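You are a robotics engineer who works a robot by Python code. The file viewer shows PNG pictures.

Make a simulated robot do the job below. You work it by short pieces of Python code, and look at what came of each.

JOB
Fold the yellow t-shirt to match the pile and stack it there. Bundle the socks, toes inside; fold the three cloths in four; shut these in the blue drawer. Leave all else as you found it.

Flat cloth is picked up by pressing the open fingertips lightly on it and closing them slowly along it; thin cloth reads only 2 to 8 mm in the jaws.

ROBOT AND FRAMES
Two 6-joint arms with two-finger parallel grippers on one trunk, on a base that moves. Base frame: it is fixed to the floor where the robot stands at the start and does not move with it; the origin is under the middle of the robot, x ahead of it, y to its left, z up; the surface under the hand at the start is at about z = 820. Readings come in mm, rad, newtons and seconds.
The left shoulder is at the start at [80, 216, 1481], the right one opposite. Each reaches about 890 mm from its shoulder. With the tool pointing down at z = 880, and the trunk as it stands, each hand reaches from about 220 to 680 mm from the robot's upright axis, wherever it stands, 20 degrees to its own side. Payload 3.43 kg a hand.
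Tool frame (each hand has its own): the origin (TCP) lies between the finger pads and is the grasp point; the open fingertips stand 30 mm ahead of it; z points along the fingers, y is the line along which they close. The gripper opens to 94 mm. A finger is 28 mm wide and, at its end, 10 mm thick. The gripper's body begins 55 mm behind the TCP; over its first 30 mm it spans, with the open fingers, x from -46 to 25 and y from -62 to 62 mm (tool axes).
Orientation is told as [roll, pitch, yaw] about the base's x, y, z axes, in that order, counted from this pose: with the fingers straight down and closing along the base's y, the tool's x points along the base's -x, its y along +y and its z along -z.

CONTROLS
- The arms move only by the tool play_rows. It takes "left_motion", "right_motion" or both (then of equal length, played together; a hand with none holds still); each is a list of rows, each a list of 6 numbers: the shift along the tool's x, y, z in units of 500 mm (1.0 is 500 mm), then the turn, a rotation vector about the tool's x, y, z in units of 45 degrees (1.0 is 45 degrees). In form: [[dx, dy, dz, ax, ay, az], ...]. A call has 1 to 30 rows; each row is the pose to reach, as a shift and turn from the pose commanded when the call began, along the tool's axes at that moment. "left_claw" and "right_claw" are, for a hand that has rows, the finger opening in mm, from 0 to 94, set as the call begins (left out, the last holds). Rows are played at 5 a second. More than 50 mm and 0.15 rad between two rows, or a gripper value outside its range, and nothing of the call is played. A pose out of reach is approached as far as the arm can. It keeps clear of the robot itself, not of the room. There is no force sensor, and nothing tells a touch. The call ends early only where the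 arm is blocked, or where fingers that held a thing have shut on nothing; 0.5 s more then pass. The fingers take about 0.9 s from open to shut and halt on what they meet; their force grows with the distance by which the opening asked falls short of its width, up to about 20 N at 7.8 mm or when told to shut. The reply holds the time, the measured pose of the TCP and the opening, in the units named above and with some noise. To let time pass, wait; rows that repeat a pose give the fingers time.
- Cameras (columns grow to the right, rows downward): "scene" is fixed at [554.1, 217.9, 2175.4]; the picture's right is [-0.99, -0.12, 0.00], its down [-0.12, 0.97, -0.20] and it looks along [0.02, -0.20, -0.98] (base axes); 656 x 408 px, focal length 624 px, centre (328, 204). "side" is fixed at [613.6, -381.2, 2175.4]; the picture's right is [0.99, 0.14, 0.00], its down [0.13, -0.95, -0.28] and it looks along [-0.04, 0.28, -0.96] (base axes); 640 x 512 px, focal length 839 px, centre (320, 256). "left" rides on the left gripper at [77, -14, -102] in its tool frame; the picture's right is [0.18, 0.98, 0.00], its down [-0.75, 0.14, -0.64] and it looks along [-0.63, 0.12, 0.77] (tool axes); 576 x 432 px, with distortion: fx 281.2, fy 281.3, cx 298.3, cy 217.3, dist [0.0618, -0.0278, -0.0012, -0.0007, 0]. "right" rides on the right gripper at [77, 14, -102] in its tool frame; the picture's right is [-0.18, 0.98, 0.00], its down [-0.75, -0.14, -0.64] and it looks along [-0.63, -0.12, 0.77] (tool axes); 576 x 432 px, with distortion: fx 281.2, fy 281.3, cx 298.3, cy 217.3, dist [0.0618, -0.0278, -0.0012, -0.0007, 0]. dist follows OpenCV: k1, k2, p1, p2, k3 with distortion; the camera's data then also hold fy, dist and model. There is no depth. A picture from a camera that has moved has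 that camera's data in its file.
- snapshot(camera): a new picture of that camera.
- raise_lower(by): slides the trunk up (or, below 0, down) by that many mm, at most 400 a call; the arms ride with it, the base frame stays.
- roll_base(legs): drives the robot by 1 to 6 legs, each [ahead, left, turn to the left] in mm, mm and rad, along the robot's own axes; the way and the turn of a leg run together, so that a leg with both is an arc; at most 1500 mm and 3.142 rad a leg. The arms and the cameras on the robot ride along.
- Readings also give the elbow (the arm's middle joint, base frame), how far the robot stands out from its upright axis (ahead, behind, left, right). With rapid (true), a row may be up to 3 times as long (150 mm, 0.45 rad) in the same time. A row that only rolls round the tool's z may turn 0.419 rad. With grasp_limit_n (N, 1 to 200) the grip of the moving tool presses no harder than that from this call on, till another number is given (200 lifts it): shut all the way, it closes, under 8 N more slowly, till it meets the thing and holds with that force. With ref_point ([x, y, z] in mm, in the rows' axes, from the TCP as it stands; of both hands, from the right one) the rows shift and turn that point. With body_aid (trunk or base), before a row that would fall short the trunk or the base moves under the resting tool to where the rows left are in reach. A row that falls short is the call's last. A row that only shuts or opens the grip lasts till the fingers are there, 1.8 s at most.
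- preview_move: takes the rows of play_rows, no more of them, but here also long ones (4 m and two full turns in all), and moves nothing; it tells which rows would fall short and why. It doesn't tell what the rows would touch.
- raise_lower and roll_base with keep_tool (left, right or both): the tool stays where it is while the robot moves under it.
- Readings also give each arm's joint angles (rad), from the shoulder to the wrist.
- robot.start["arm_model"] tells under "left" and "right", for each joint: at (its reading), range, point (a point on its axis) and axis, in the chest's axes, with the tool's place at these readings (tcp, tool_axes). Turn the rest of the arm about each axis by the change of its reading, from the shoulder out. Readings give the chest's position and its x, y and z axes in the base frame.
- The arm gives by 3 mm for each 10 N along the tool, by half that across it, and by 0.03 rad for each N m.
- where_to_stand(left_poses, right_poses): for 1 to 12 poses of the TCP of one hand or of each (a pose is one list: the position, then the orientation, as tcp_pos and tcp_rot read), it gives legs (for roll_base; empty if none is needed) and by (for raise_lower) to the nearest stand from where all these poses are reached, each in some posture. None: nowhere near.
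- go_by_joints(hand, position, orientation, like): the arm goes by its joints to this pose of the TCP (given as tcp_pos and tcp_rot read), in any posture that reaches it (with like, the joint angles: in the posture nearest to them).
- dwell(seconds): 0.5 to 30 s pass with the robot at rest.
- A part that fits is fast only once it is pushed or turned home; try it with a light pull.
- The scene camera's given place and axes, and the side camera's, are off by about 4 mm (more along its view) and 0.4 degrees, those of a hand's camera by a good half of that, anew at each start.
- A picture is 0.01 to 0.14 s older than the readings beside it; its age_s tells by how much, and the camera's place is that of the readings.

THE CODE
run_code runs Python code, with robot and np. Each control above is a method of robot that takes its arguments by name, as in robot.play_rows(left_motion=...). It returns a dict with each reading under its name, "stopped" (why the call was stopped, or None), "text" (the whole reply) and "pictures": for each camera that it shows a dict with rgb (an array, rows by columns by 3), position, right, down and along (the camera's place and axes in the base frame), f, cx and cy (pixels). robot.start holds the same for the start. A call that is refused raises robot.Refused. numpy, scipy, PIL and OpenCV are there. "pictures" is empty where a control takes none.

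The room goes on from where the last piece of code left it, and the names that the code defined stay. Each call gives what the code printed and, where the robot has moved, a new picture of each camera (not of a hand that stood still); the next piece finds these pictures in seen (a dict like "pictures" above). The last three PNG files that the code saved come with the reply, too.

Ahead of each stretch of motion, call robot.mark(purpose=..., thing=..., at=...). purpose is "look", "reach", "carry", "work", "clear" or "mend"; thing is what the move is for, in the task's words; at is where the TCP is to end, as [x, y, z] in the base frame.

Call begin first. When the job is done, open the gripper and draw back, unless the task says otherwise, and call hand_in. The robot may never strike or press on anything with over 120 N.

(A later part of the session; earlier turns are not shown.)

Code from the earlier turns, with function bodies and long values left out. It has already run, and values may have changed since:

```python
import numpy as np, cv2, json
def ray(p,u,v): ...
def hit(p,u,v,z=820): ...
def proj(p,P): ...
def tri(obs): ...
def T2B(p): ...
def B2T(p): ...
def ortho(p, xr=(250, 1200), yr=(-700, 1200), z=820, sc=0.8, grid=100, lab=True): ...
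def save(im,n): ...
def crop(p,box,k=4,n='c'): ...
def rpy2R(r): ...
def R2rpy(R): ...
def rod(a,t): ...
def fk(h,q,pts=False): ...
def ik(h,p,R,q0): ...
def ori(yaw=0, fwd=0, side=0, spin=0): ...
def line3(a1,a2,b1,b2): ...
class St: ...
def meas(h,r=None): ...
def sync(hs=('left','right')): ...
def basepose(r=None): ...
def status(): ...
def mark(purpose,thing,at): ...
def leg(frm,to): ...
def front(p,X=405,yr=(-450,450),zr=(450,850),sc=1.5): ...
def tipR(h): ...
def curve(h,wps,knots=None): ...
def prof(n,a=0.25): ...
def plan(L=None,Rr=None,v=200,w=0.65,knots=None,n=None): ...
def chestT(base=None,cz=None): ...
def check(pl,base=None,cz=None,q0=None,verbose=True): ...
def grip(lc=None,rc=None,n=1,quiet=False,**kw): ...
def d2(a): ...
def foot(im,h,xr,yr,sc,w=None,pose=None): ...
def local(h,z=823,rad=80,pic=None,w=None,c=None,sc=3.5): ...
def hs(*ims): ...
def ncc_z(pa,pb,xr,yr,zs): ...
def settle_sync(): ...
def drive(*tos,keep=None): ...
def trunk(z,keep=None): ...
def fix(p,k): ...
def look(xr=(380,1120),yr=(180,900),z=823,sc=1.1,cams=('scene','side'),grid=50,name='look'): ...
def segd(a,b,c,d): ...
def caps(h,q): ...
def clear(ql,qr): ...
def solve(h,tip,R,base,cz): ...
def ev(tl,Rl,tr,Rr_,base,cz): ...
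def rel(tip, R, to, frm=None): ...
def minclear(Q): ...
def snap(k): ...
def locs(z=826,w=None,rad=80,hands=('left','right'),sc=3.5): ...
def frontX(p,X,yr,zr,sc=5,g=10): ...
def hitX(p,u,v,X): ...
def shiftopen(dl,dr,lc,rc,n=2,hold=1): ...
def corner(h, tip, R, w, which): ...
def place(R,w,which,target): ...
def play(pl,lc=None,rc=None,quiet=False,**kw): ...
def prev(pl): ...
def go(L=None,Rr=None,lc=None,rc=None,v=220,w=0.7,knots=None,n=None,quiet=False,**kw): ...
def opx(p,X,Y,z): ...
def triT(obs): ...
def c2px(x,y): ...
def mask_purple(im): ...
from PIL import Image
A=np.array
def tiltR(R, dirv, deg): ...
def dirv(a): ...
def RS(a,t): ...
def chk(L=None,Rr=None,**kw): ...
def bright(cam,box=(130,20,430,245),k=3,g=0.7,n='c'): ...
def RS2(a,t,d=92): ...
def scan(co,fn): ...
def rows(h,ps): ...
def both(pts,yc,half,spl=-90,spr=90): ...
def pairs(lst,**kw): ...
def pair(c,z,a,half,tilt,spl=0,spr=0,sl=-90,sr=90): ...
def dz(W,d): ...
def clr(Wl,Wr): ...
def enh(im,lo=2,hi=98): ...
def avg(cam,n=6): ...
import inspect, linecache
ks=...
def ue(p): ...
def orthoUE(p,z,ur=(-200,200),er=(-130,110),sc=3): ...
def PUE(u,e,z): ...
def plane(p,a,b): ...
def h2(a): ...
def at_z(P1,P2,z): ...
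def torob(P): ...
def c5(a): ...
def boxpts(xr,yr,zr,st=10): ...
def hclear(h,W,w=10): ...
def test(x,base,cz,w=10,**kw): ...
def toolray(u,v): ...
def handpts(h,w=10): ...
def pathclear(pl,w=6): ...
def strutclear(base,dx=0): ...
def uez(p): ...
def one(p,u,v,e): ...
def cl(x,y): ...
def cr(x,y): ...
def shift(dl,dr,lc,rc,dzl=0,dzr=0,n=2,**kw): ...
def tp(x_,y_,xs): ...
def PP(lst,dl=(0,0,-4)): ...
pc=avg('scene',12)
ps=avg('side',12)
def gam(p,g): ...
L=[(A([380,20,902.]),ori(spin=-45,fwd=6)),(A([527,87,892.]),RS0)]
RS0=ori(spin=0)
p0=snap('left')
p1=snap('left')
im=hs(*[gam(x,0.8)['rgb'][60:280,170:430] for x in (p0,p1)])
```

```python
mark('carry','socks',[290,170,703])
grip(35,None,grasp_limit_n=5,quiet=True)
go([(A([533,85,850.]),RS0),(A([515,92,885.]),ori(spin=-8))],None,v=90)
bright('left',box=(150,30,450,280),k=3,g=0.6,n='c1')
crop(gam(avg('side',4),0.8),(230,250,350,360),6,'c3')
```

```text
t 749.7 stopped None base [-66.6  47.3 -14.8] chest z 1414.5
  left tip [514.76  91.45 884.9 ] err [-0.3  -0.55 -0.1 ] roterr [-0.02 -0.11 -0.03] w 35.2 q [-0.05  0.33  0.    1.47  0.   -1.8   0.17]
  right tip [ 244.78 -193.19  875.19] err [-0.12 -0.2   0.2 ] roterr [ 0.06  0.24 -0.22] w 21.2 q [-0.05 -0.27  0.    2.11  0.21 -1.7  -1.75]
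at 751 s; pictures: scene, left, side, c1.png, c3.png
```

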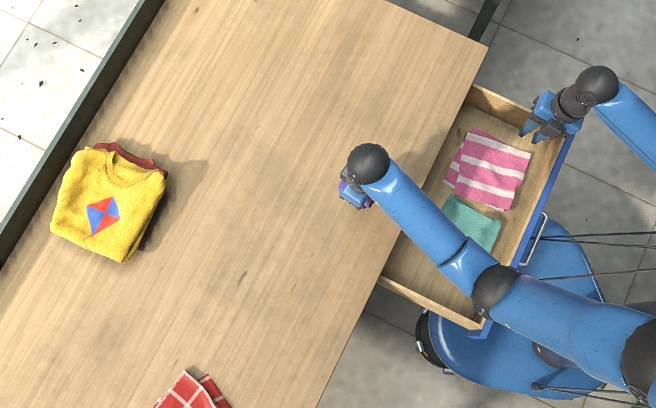

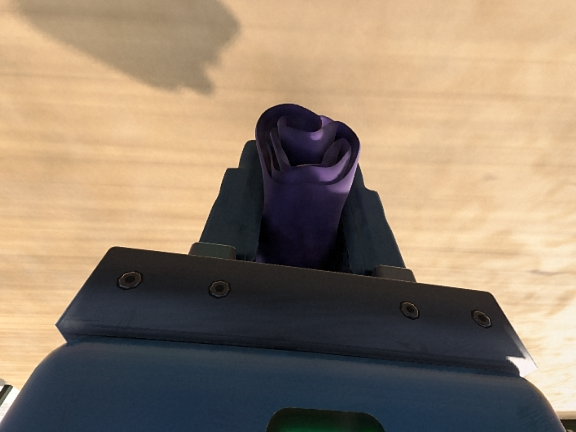

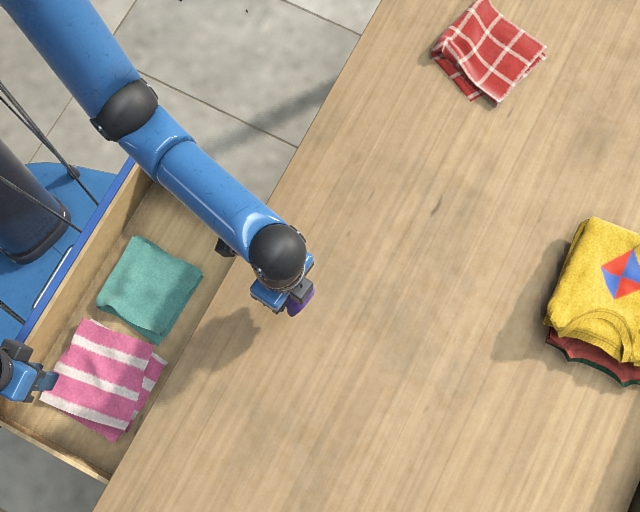

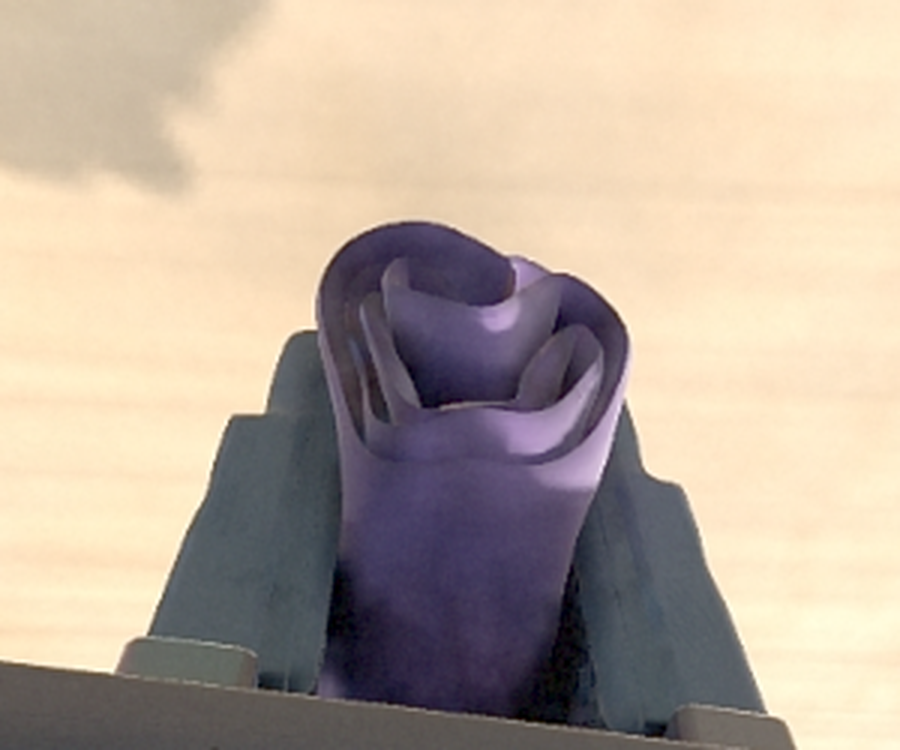

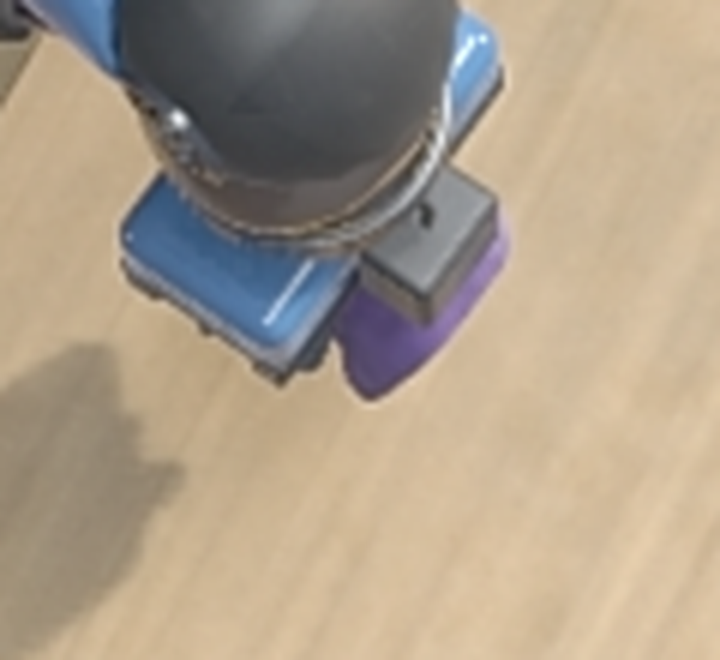

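```python
RS1=ori(spin=-90,side=5)
L=[(A([420,125,893.]),ori(spin=-42)),(A([318,160,860.]),ori(spin=-80,side=3)),(A([292,167,770.]),RS1),(A([290,168,668.5]),RS1)]
assert chk(L,None,v=170)
pl=plan(L,None,v=170); pc_=pathclear(pl,36); print(pc_, hclear('left',L[-1],88))
assert pc_['left'][0][0][0]>=8
go(L,None,v=170)
bright('left',box=(150,30,450,280),k=3,g=0.6,n='c1')
```

```text
left n 21 maxerr 0.0 bad [] 
   qmin [-0.11 -0.3   0.    1.41 -0.09 -1.93 -1.19] qmax [-0.04  0.32  0.    2.05  0.   -1.23  0.14] maxstep 0.12
right n 21 maxerr 0.0 bad [] 
   qmin [-0.05 -0.27  0.    2.11  0.21 -1.7  -1.75] qmax [-0.05 -0.27  0.    2.11  0.21 -1.7  -1.75] maxstep 0.00
True (7, (np.float64(239.60820382876875), 'body', 'body'))
{'left': [((16, 'cam', 'wl'), 20), ((23, 'cam', 'wl'), 19), ((29, 'body', 'wl'), 18)]} (16, 'cam', 'wl')
t 758.6 stopped None base [-66.6  47.3 -14.8] chest z 1414.9
  left tip [291.3  167.31 674.82] err [ 1.04 -0.74  6.31] roterr [ 0.1  -0.51  0.05] w 34.4 q [-0.12 -0.22  0.    1.44 -0.09 -1.24 -1.17]
  right tip [ 243.15 -193.24  875.5 ] err [-1.79 -0.26  0.5 ] roterr [ 0.06  0.12 -0.13] w 21.2 q [-0.05 -0.27  0.    2.1   0.21 -1.7  -1.75]
at 759 s; pictures: scene, left, side, c1.png
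```

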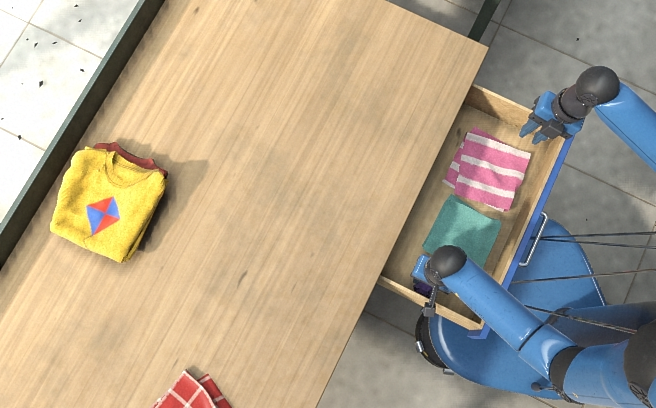

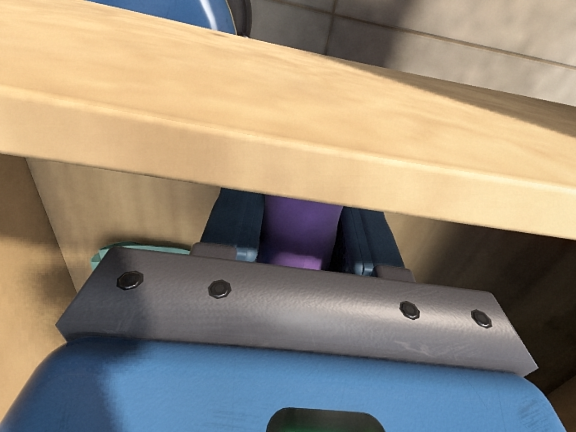

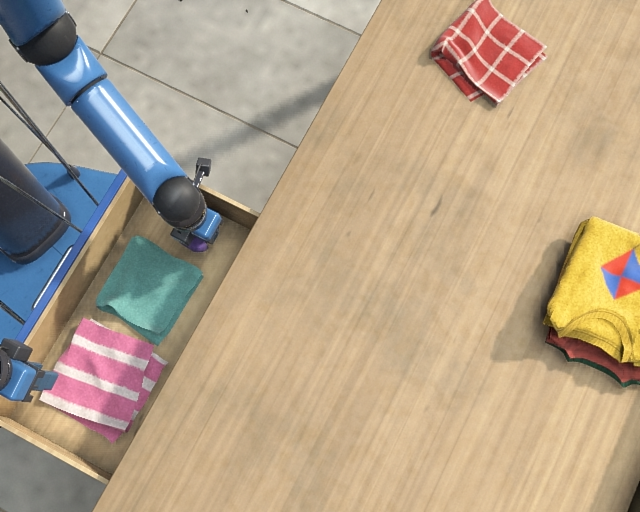

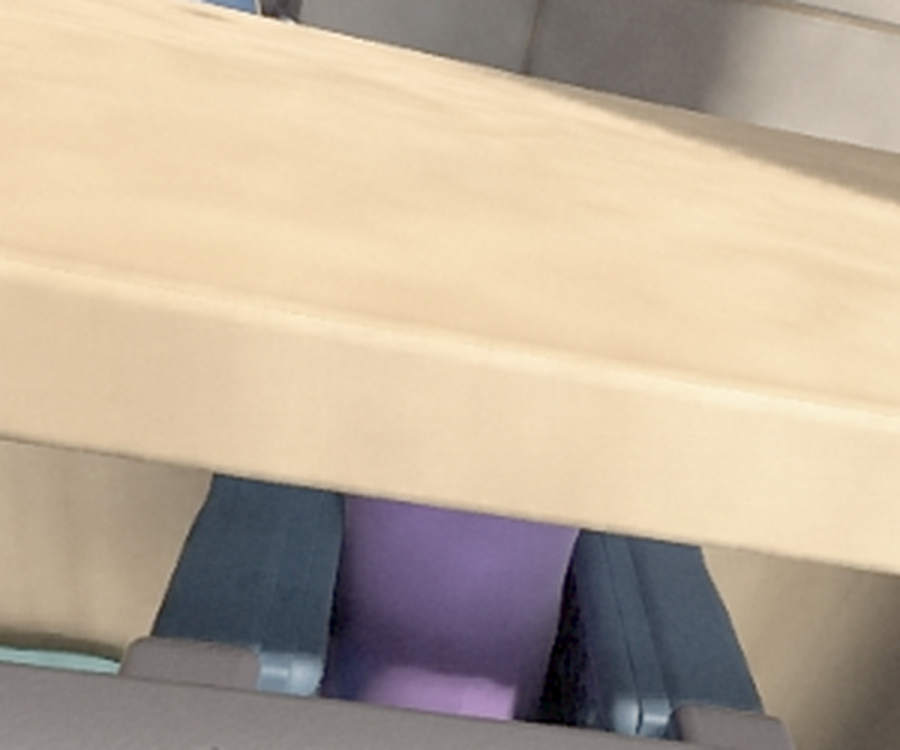

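```python
mark('clear','socks',[285,150,900])
go([(A([290,167,677.]),RS1)],None,lc=86,n=3,quiet=True,grasp_limit_n=200)
L=[(A([290,165,745.]),RS1),(A([288,150,815.]),ori(spin=-92,side=0,fwd=4)),(A([290,110,885.]),ori(spin=-97,side=-5,fwd=9))]
assert chk(L,None,v=190)
go(L,None,v=190)
bright('left',box=(130,0,450,260),k=3,g=0.7,n='c1')
crop(gam(avg('side',4),0.8),(130,150,270,290),6,'c3')
```

```text
left n 7 maxerr 0.0 bad [] 
   qmin [-0.25 -0.39  0.    1.53 -0.08 -1.67 -1.21] qmax [-0.12 -0.25  0.    2.23 -0.   -1.32 -1.17] maxstep 0.15
right n 7 maxerr 0.0 bad [] 
   qmin [-0.05 -0.27  0.    2.11  0.21 -1.7  -1.75] qmax [-0.05 -0.27  0.    2.11  0.21 -1.7  -1.75] maxstep 0.00
True (6, (np.float64(235.60329560508308), 'body', 'body'))
t 761.9 stopped None base [-66.4  47.2 -14.8] chest z 1414.5
  left tip [290.59 109.41 885.9 ] err [ 0.46 -0.64  0.88] roterr [ 0.11 -0.28 -0.06] w 86.0 q [-0.26 -0.38  0.    2.23 -0.01 -1.67 -1.18]
  right tip [ 244.81 -193.28  875.29] err [-0.09 -0.29  0.3 ] roterr [ 0.06  0.24 -0.22] w 21.2 q [-0.05 -0.27  0.    2.11  0.21 -1.7  -1.75]
at 762 s; pictures: scene, left, side, c1.png, c3.png
```

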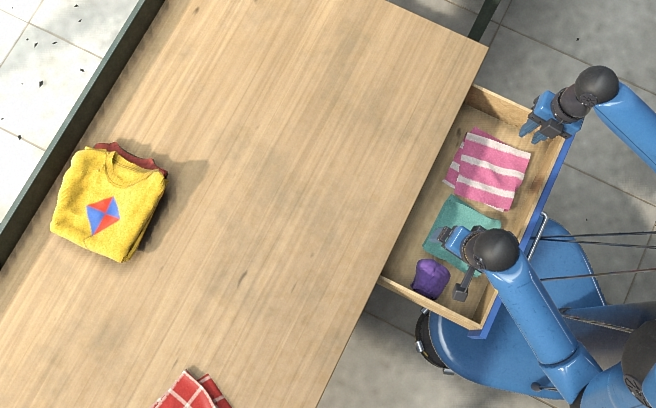

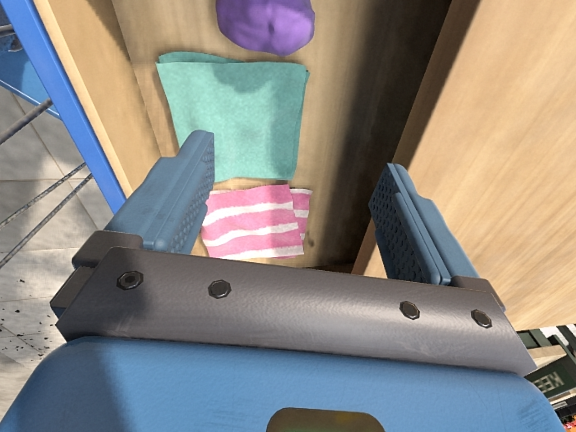

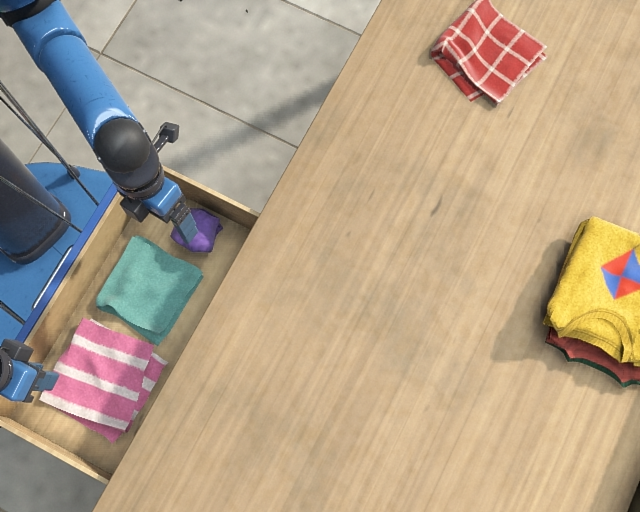

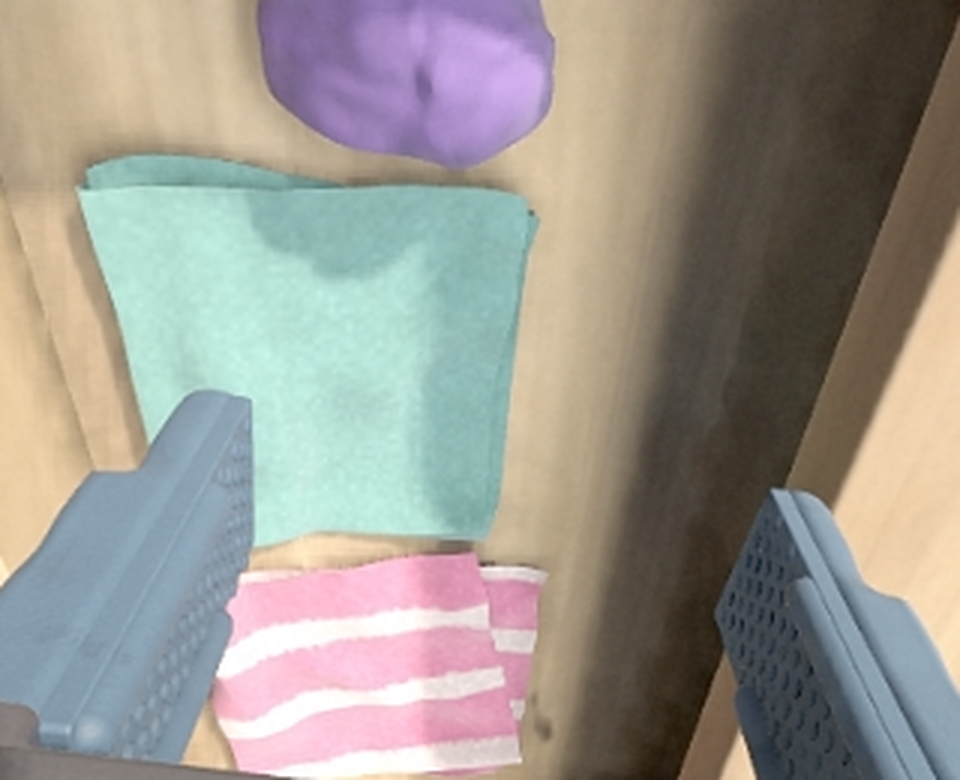

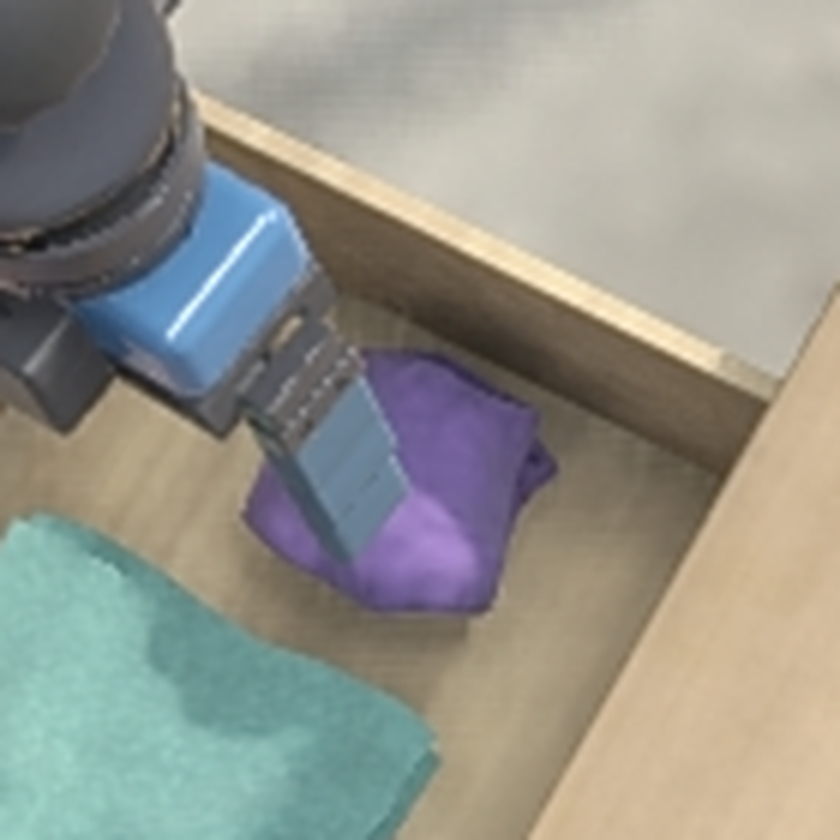

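```python
ps=avg('side',10); pc=avg('scene',8)
save(hs(ortho(ps,(490,770),(520,800),828,2.6,20),ortho(pc,(490,770),(520,800),828,2.6,20)),'o')
poses=[((585,685),824,-20,57,8,4,10),((565,692),864,-20,57,11,8,8),((540,690),1000,-8,57,24,8,8)]
for base in [(-40,520,0),(10,600,0),(40,660,0),(40,700,-8),(60,720,-10)]:
    print(base,strutclear(base))
    for x in poses:
        Wl,Wr=pair(*x); e,c,ql,qr=ev(*Wl,*Wr,base,1414.5); print('   ',x[:3],'err %.0f clr %.0f'%(e,c),np.round(ql[[0,1,3,5,6]],2),np.round(qr[[0,1,3,5,6]],2))
```

```text
(-40, 520, 0) (154, 2, 'panel')
    ((585, 685), 824, -20) err 0 clr 47 [ 0.05  0.58  0.86 -1.35 -2.  ] [-0.56  0.73  0.58 -1.09 -0.68]
    ((565, 692), 864, -20) err 0 clr 50 [ 0.11  0.47  1.16 -1.53 -2.04] [-0.61  0.61  0.94 -1.32 -0.61]
    ((540, 690), 1000, -8) err 0 clr 50 [ 0.13  0.27  1.85 -1.75 -1.78] [-0.67  0.48  1.54 -1.62 -0.84]
(10, 600, 0) (209, 3, 'panel')
    ((585, 685), 824, -20) err 0 clr 47 [-0.1   0.4   1.16 -1.45 -1.83] [-0.47  0.37  1.19 -1.35 -0.77]
    ((565, 692), 864, -20) err 0 clr 50 [-0.05  0.31  1.41 -1.58 -1.87] [-0.53  0.32  1.4  -1.49 -0.7 ]
    ((540, 690), 1000, -8) err 0 clr 50 [-0.06  0.14  2.04 -1.77 -1.61] [-0.59  0.25  1.89 -1.73 -0.93]
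(40, 660, 0) (263, 3, 'panel')
    ((585, 685), 824, -20) err 0 clr 47 [-0.24  0.34  1.26 -1.47 -1.69] [-0.38  0.21  1.43 -1.42 -0.86]
    ((565, 692), 864, -20) err 0 clr 50 [-0.19  0.24  1.51 -1.58 -1.73] [-0.45  0.16  1.62 -1.55 -0.79]
    ((540, 690), 1000, -8) err 0 clr 50 [-0.24  0.09  2.1  -1.76 -1.46] [-0.5   0.11  2.08 -1.77 -1.02]
(40, 700, -8) (299, 3, 'panel')
    ((585, 685), 824, -20) err 0 clr 47 [-0.17  0.27  1.36 -1.49 -1.62] [-0.43  0.27  1.35 -1.4  -0.95]
    ((565, 692), 864, -20) err 0 clr 50 [-0.13  0.18  1.59 -1.59 -1.65] [-0.49  0.21  1.56 -1.53 -0.89]
    ((540, 690), 1000, -8) err 0 clr 50 [-0.2   0.04  2.17 -1.77 -1.37] [-0.52  0.15  2.03 -1.74 -1.11]
(60, 720, -10) (315, 3, 'panel')
    ((585, 685), 824, -20) err 0 clr 47 [-0.19  0.21  1.44 -1.51 -1.56] [-0.43  0.22  1.42 -1.42 -0.98]
    ((565, 692), 864, -20) err 0 clr 50 [-0.15  0.12  1.67 -1.6  -1.59] [-0.49  0.16  1.62 -1.54 -0.92]
    ((540, 690), 1000, -8) err 0 clr 50 [-0.25 -0.01  2.22 -1.77 -1.31] [-0.52  0.1   2.09 -1.76 -1.14]
at 762 s; pictures: o.png
```

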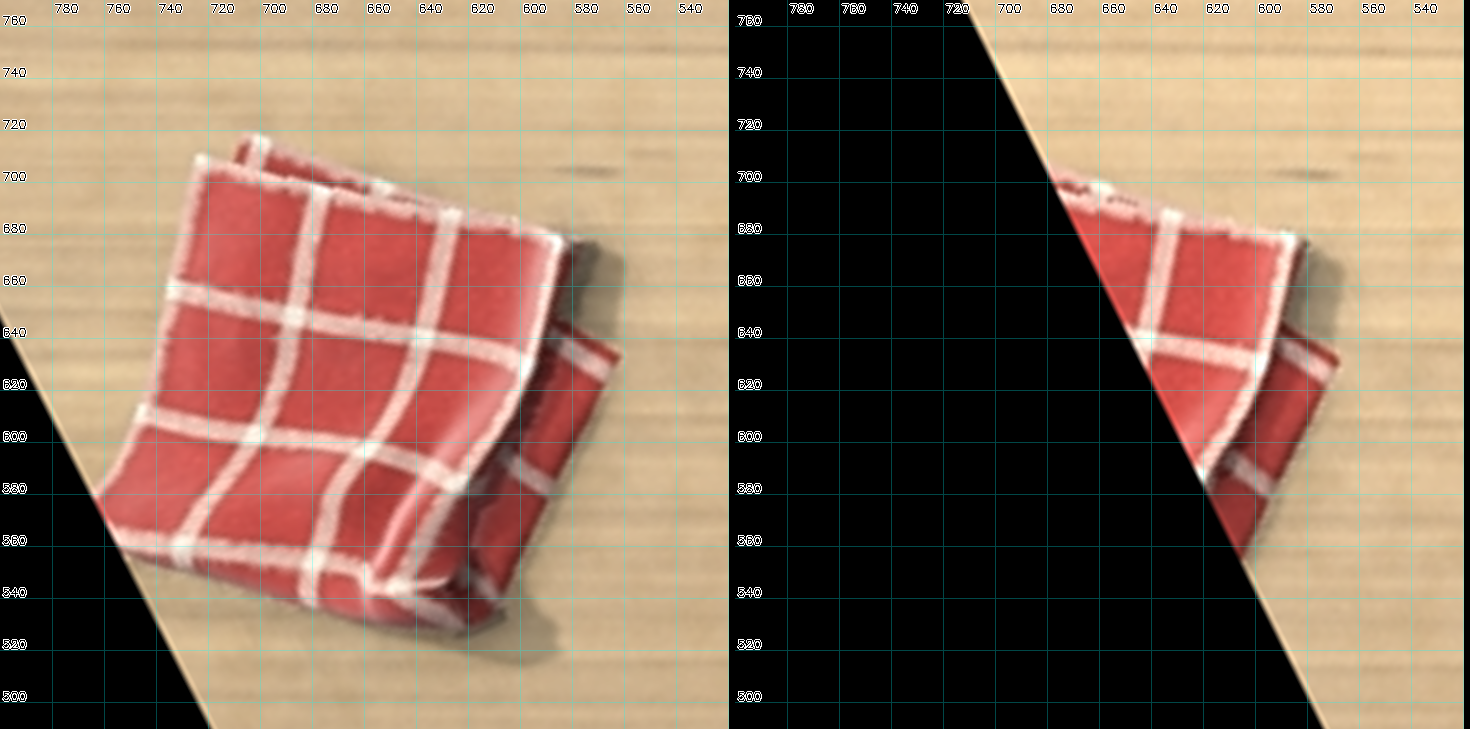

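```python
mark('reach','red checked cloth',[548,690,894])
drive((-68,330,0),(-5,590,0))
L,Rr=pairs([((548,691),866,-14,57,11,8,8)])
tl,Rl=tipR('left'); tr,Rr0=tipR('right')
assert chk(L,Rr,v=200)
go(L,Rr,lc=40,rc=40,v=200)
bright('left',box=(170,40,450,250),k=4,g=1.0,n='c1'); bright('right',box=(130,40,410,250),k=4,g=0.8,n='c2')
```

```text
t 766.3 stopped None base [ -6.6 589.4  -0. ] chest z 1414.5
  left tip [324.58 743.13 884.79] err [ 0.24  0.68 -0.2 ] roterr [-0.04  0.02  0.  ] w 86.0 q [-0.25 -0.38  0.    2.23 -0.   -1.67 -1.18]
  right tip [358.31 438.4  875.3 ] err [0.23 0.68 0.02] roterr [-0.04  0.02  0.  ] w 21.2 q [-0.05 -0.27  0.    2.11  0.21 -1.7  -1.75]
left n 8 maxerr 0.0 bad [] 
   qmin [-0.22 -0.33  0.    1.47  0.01 -1.68 -1.78] qmax [-0.04  0.28  0.    2.19  0.18 -1.58 -1.23] maxstep 0.13
right n 8 maxerr 0.0 bad [] 
   qmin [-0.53 -0.24  0.    1.37 -0.03 -1.68 -1.66] qmax [-0.11  0.34  0.    2.08  0.19 -1.48 -0.81] maxstep 0.16
True (7, (np.float64(50.02920349596796), 'body', 'body'))
t 768.4 stopped None base [ -6.6 589.2  -0. ] chest z 1414.5
  left tip [561.52 746.07 865.75] err [-0.29 -0.19 -0.26] roterr [-0.07 -0.05 -0.06] w 40.0 q [-0.04  0.27  0.    1.48  0.18 -1.59 -1.77]
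  right tip [533.32 635.43 865.44] err [-0.97 -0.15 -0.56] roterr [-0.21 -0.14 -0.05] w 40.4 q [-0.54  0.33  0.    1.39 -0.04 -1.48 -0.81]
at 768 s; pictures: scene, right, left, side, c1.png, c2.png
```

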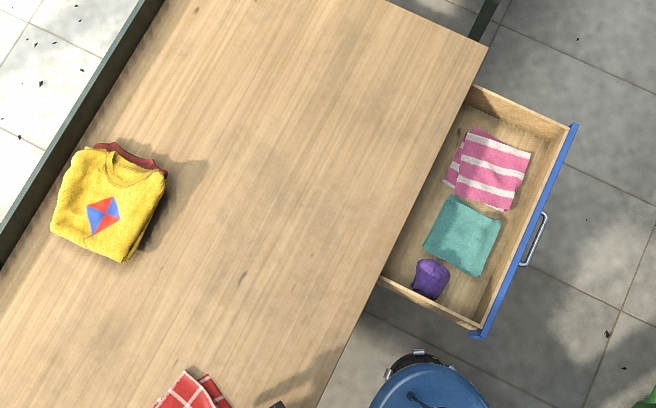

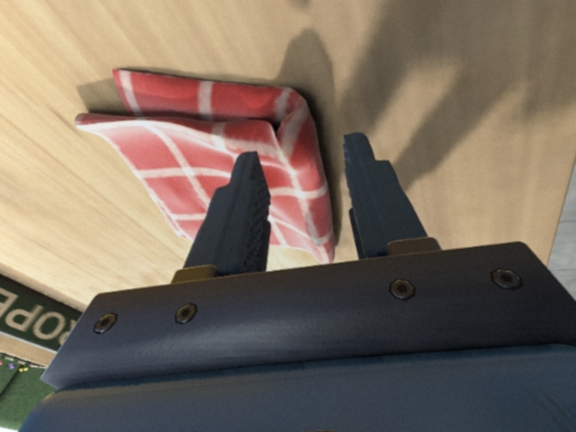

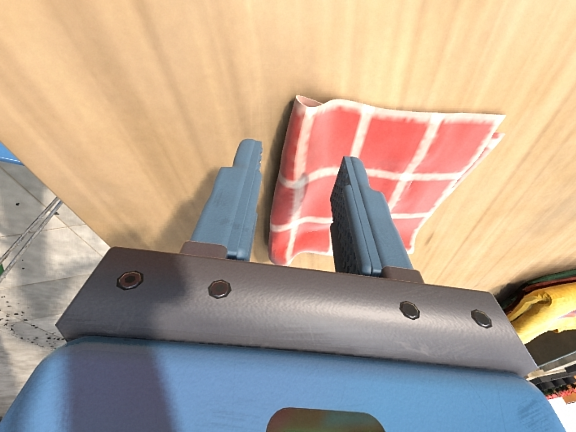

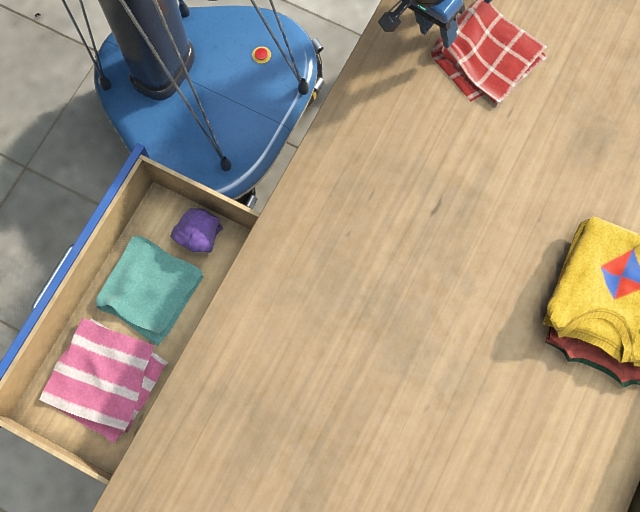

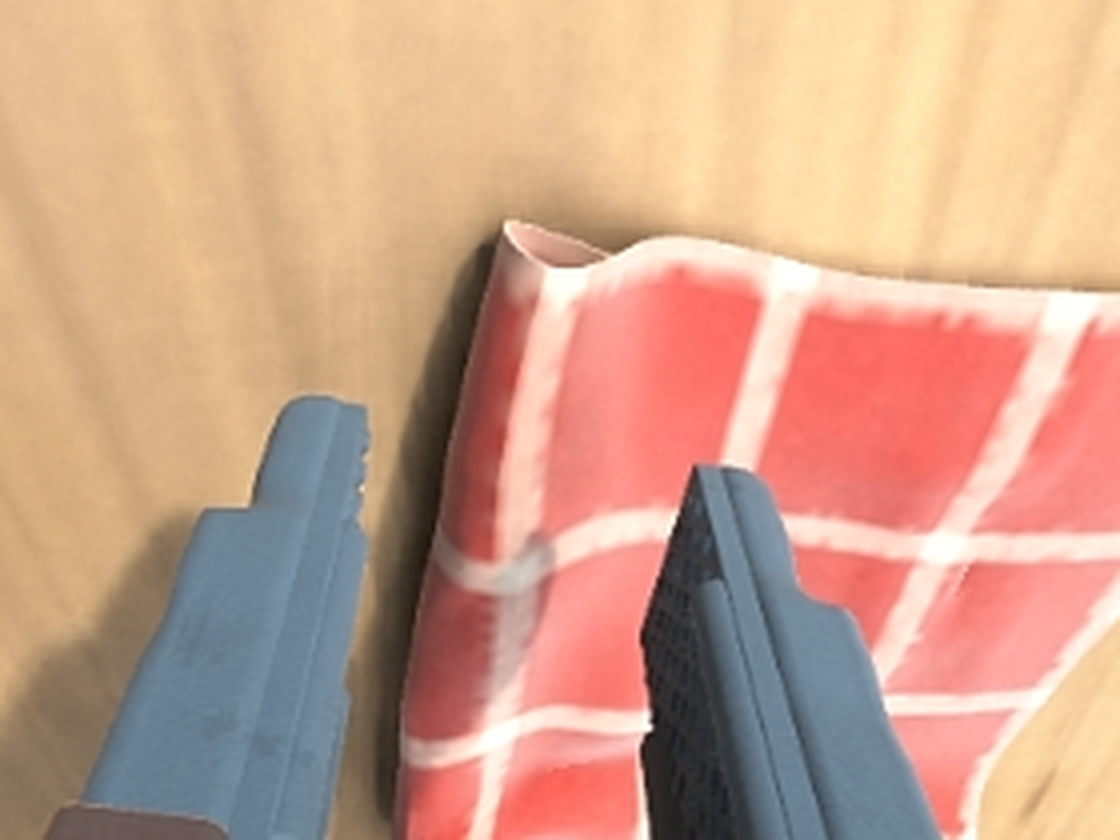

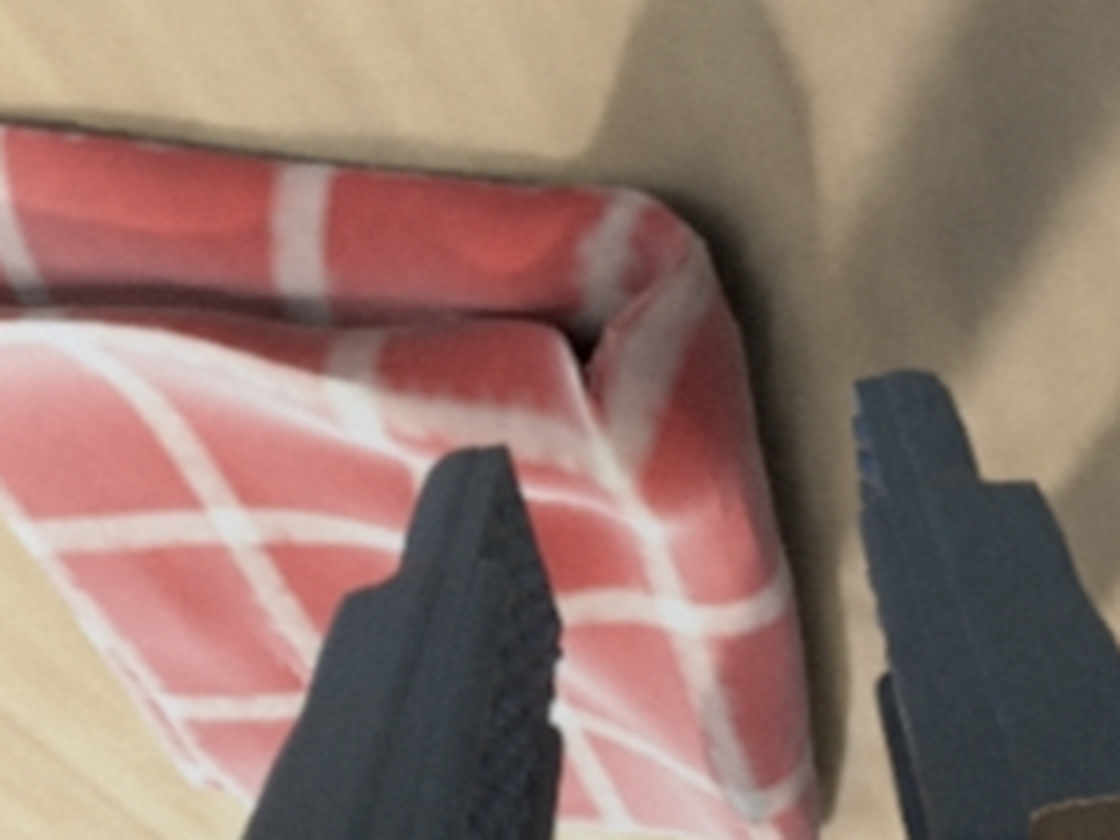

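```python
c0=A([548,691,0.]); U=dirv(-14); E=dirv(76)
pL=avg('left',8); pR=avg('right',8); ps=avg('side',8)
def f3(t): return [float(x) for x in t]
def T(*obs): X,r=triT(list(obs)); return f3(uez(X)),r
print('cross1 (centre line x 1st stripe from open end)',T((pL,*cl(512,585)),(pR,*cr(745,805))))
print('cross2',T((pL,*cl(500,728)),(pR,*cr(690,620))))
print('L end crease',f3(uez(B2T(hit(pL,*cl(510,222),824)))),'bottom edge',f3(uez(B2T(hit(pL,*cl(600,256),821.5)))),'top flat edge',f3(uez(B2T(hit(pL,*cl(680,238),826)))))
for e in (72,75,78): print('L prof',e,[f3(one(pL,*cl(*a),e)) for a in [(510,222),(520,248),(560,268),(605,260),(650,240)]])
print('L front',[f3(uez(B2T(hit(pL,*cl(*a),826)))) for a in [(475,350),(438,540),(403,740)]])
print('R front',[f3(uez(B2T(hit(pR,*cr(*a),827)))) for a in [(640,190),(705,245),(742,335),(785,590),(815,790)]])
crop(ps,(425,0,500,75),12,'c3'); crop(gam(pR,0.8),(240,70,350,200),8,'c2')
crop(gam(pL,0.7),(285,85,345,125),16,'c1')
```

```text
cross1 (centre line x 1st stripe from open end) ([5.0, 29.8, 849.1], array([2.1, 2.1]))
cross2 ([10.9, -14.4, 841.7], array([3.2, 3.2]))
L end crease [2.3, 76.2, 824.0] bottom edge [17.7, 71.4, 821.5] top flat edge [27.6, 77.4, 826.0]
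L prof 72 [[4.6, 72.0, 815.0], [4.8, 72.0, 822.8], [10.0, 72.0, 827.6], [17.8, 72.0, 823.9], [27.0, 72.0, 816.1]]
L prof 75 [[3.0, 75.0, 821.4], [3.2, 75.0, 828.9], [8.2, 75.0, 833.5], [15.7, 75.0, 829.9], [24.5, 75.0, 822.5]]
L prof 78 [[1.3, 78.0, 827.8], [1.6, 78.0, 835.0], [6.4, 78.0, 839.4], [13.5, 78.0, 836.0], [22.0, 78.0, 828.8]]
L front [[-0.0, 56.8, 826.0], [-0.8, 18.6, 826.0], [-0.9, -38.1, 826.0]]
R front [[4.9, -83.5, 827.0], [-2.9, -75.0, 827.0], [-6.2, -60.7, 827.0], [-7.1, -8.5, 827.0], [-7.1, 52.7, 827.0]]
at 768 s; pictures: c3.png, c2.png, c1.png
```

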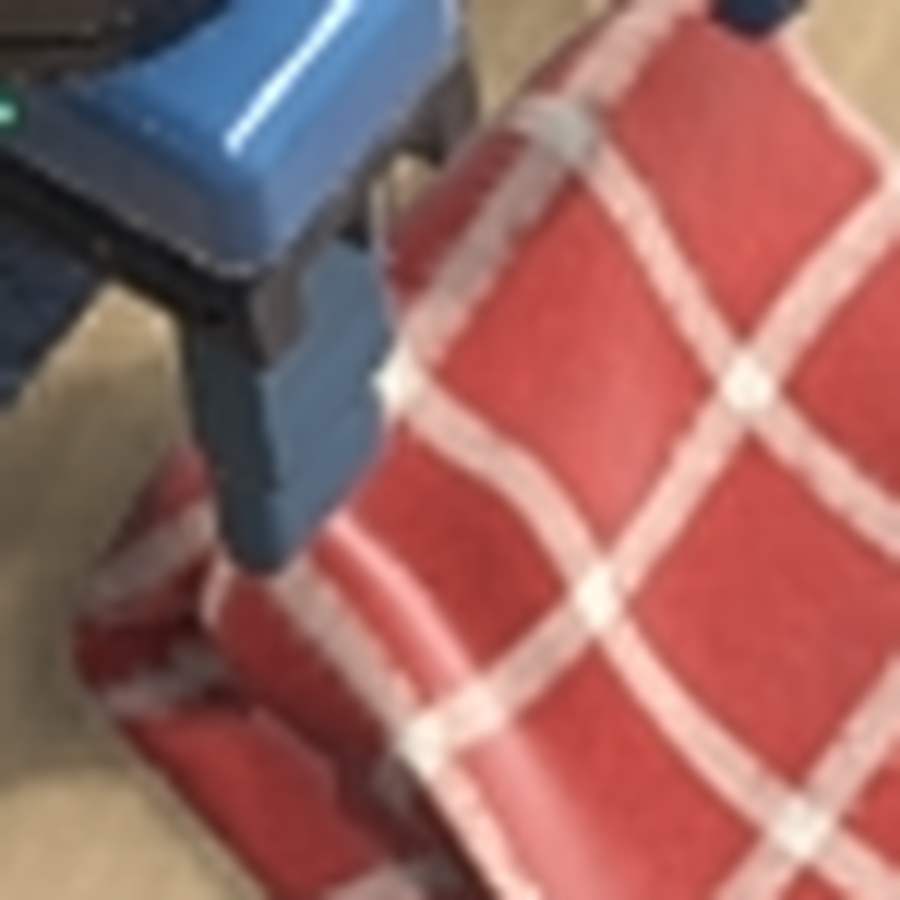

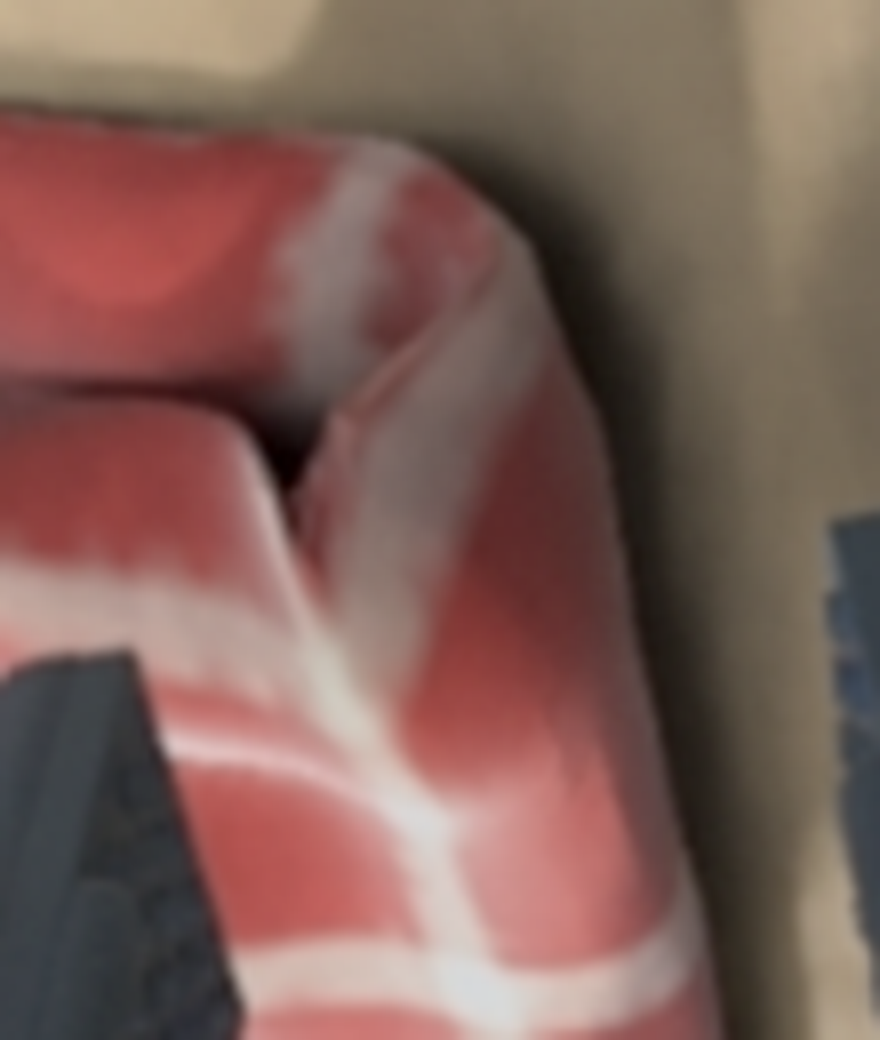

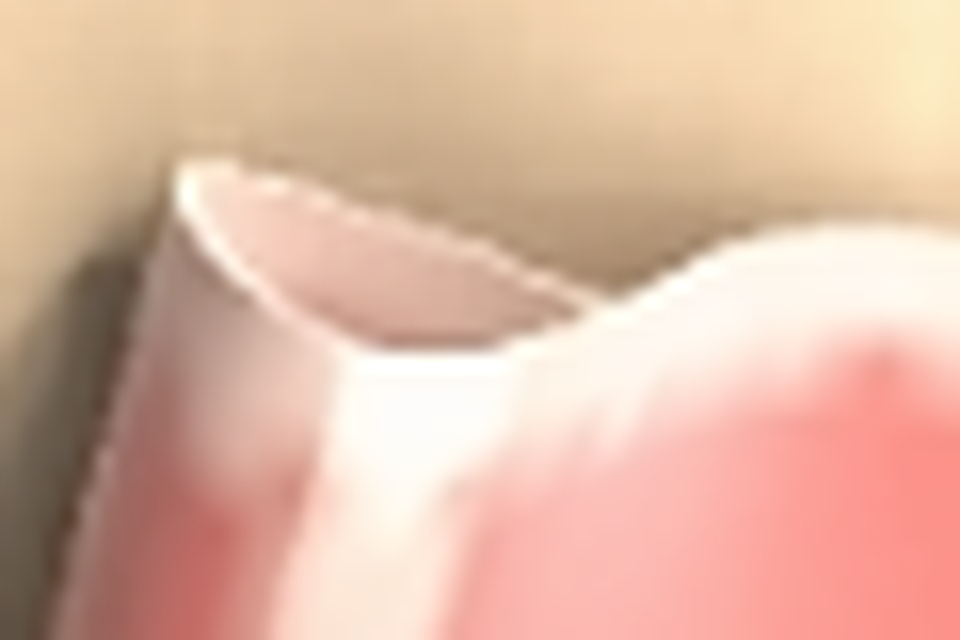

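```python
def c12(x,y): return 425+x/12-.46,y/12-.46
def c8(x,y): return 240+x/8-.44,70+y/8-.44
print('cross1',T((pL,*cl(512,585)),(ps,*c12(555,130))),T((pR,*cr(745,805)),(ps,*c12(555,130))))
print('cross2',T((pL,*cl(500,728)),(ps,*c12(392,378))),T((pR,*c8(490,1000)),(ps,*c12(392,378))))
print('x1b',T((pL,*cl(728,520)),(ps,*c12(745,385))),'x2b',T((pL,*cl(655,722)),(ps,*c12(598,598))))
print('tube kink',T((pR,*c8(238,420)),(ps,*c12(205,605))),'bottom corner',T((pR,*c8(505,235)),(ps,*c12(80,605))))
print('centre',[f3(uez(B2T(hit(pR,*c8(345,690),z)))) for z in (838,843,848)])
print('fold1 stripe x first cross',T((pR,*cr(350,400)),(ps,*c12(422,748))))
for hf_,sl_,sr_ in ((42,14,16),(44,12,16),(46,12,14)):
    Wl,Wr=pair(PUE(12,-6,0)[:2],830,-14,hf_,8,sl_,sr_)
    print(hf_,sl_,sr_,clr(Wl,Wr)[2:],prev(plan([Wl],[Wr],v=60)))
```

```text
cross1 ([7.1, 27.6, 847.6], array([0.6, 0.6])) ([4.7, 29.6, 846.7], array([2.1, 2.1]))
cross2 ([13.7, -17.3, 840.7], array([1.2, 1.2])) ([10.5, -13.7, 837.3], array([2., 2.]))
x1b ([51.4, 25.6, 826.7], array([1.8, 1.8])) x2b ([54.4, -23.3, 833.0], array([2.8, 2.8]))
tube kink ([16.3, -69.9, 842.8], array([2.6, 2.6])) bottom corner ([-1.5, -74.9, 829.8], array([2.4, 2.4]))
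centre [[15.3, -46.4, 838.0], [13.4, -50.1, 843.0], [11.5, -53.7, 848.0]]
fold1 stripe x first cross ([54.1, -62.2, 839.4], array([0.3, 0.3]))
42 14 16 (np.float64(0.0), (0, (np.float64(44.44173480154011), 'body', 'body'))) True
44 12 16 (np.float64(0.0), (0, (np.float64(44.96517374906621), 'body', 'body'))) True
46 12 14 (np.float64(0.0), (0, (np.float64(45.49975503864033), 'body', 'body'))) True
at 768 s; pictures: scene, side
```

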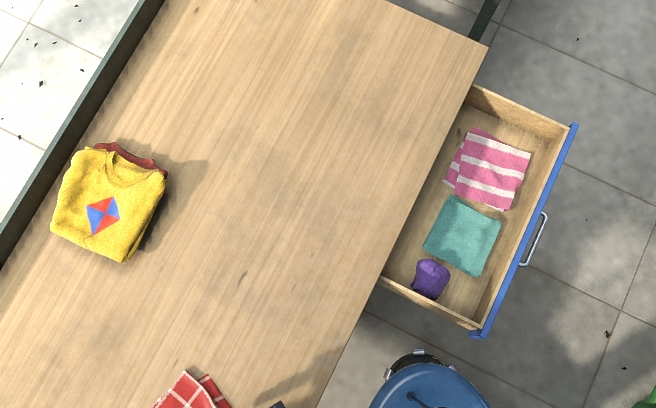

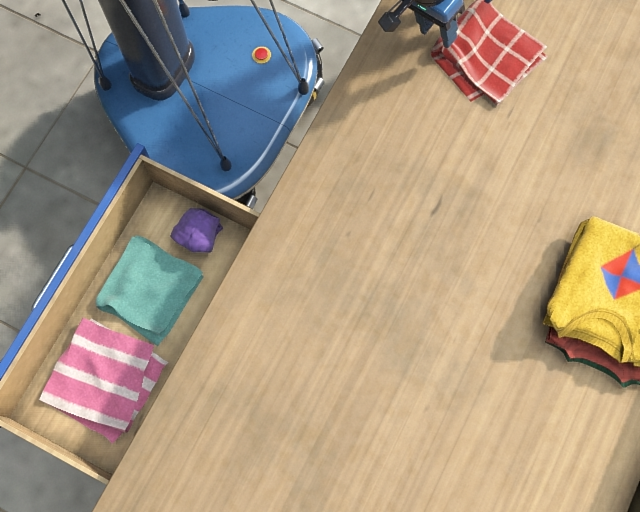

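```python
(_,RLk),(_,RRk)=pair((0,0),0,-14,45,5,12,16)
PLk=PUE(10,38,829.3); PRk=PUE(12.5,-52,830.5)
L=[(PUE(8,41,852),RLk),(PLk,RLk)]; Rr=[(PUE(10,-54,854),RRk),(PRk,RRk)]
assert chk(L,Rr,v=60)
mark('reach','red checked cloth',PRk+A([0,0,30]))
go(L,Rr,lc=33,rc=41,v=60)
bright('left',box=(200,60,420,260),k=5,g=1.0,n='c1'); bright('right',box=(180,60,400,260),k=5,g=0.75,n='c2')
```

```text
left n 7 maxerr 0.0 bad [] 
   qmin [-0.05  0.29  0.    1.2   0.18 -1.61 -1.77] qmax [-0.04  0.38  0.    1.45  0.22 -1.54 -1.76] maxstep 0.06
right n 7 maxerr 0.0 bad [] 
   qmin [-0.52  0.34  0.    1.2  -0.01 -1.47 -0.92] qmax [-0.44  0.38  0.    1.37  0.17 -1.33 -0.82] maxstep 0.05
True (6, (np.float64(46.98910529181789), 'body', 'body'))
t 770.1 stopped None base [ -6.6 589.2  -0. ] chest z 1414.5
  left tip [567.21 725.34 829.46] err [ 0.36 -0.12  0.17] roterr [0.01 0.12 0.12] w 33.2 q [-0.06  0.37  0.    1.21  0.22 -1.54 -1.76]
  right tip [547.68 637.66 830.47] err [ 0.11  0.16 -0.03] roterr [-0.01 -0.01 -0.15] w 40.4 q [-0.44  0.37  0.    1.21  0.16 -1.34 -0.92]
at 770 s; pictures: scene, right, left, side, c1.png, c2.png
```

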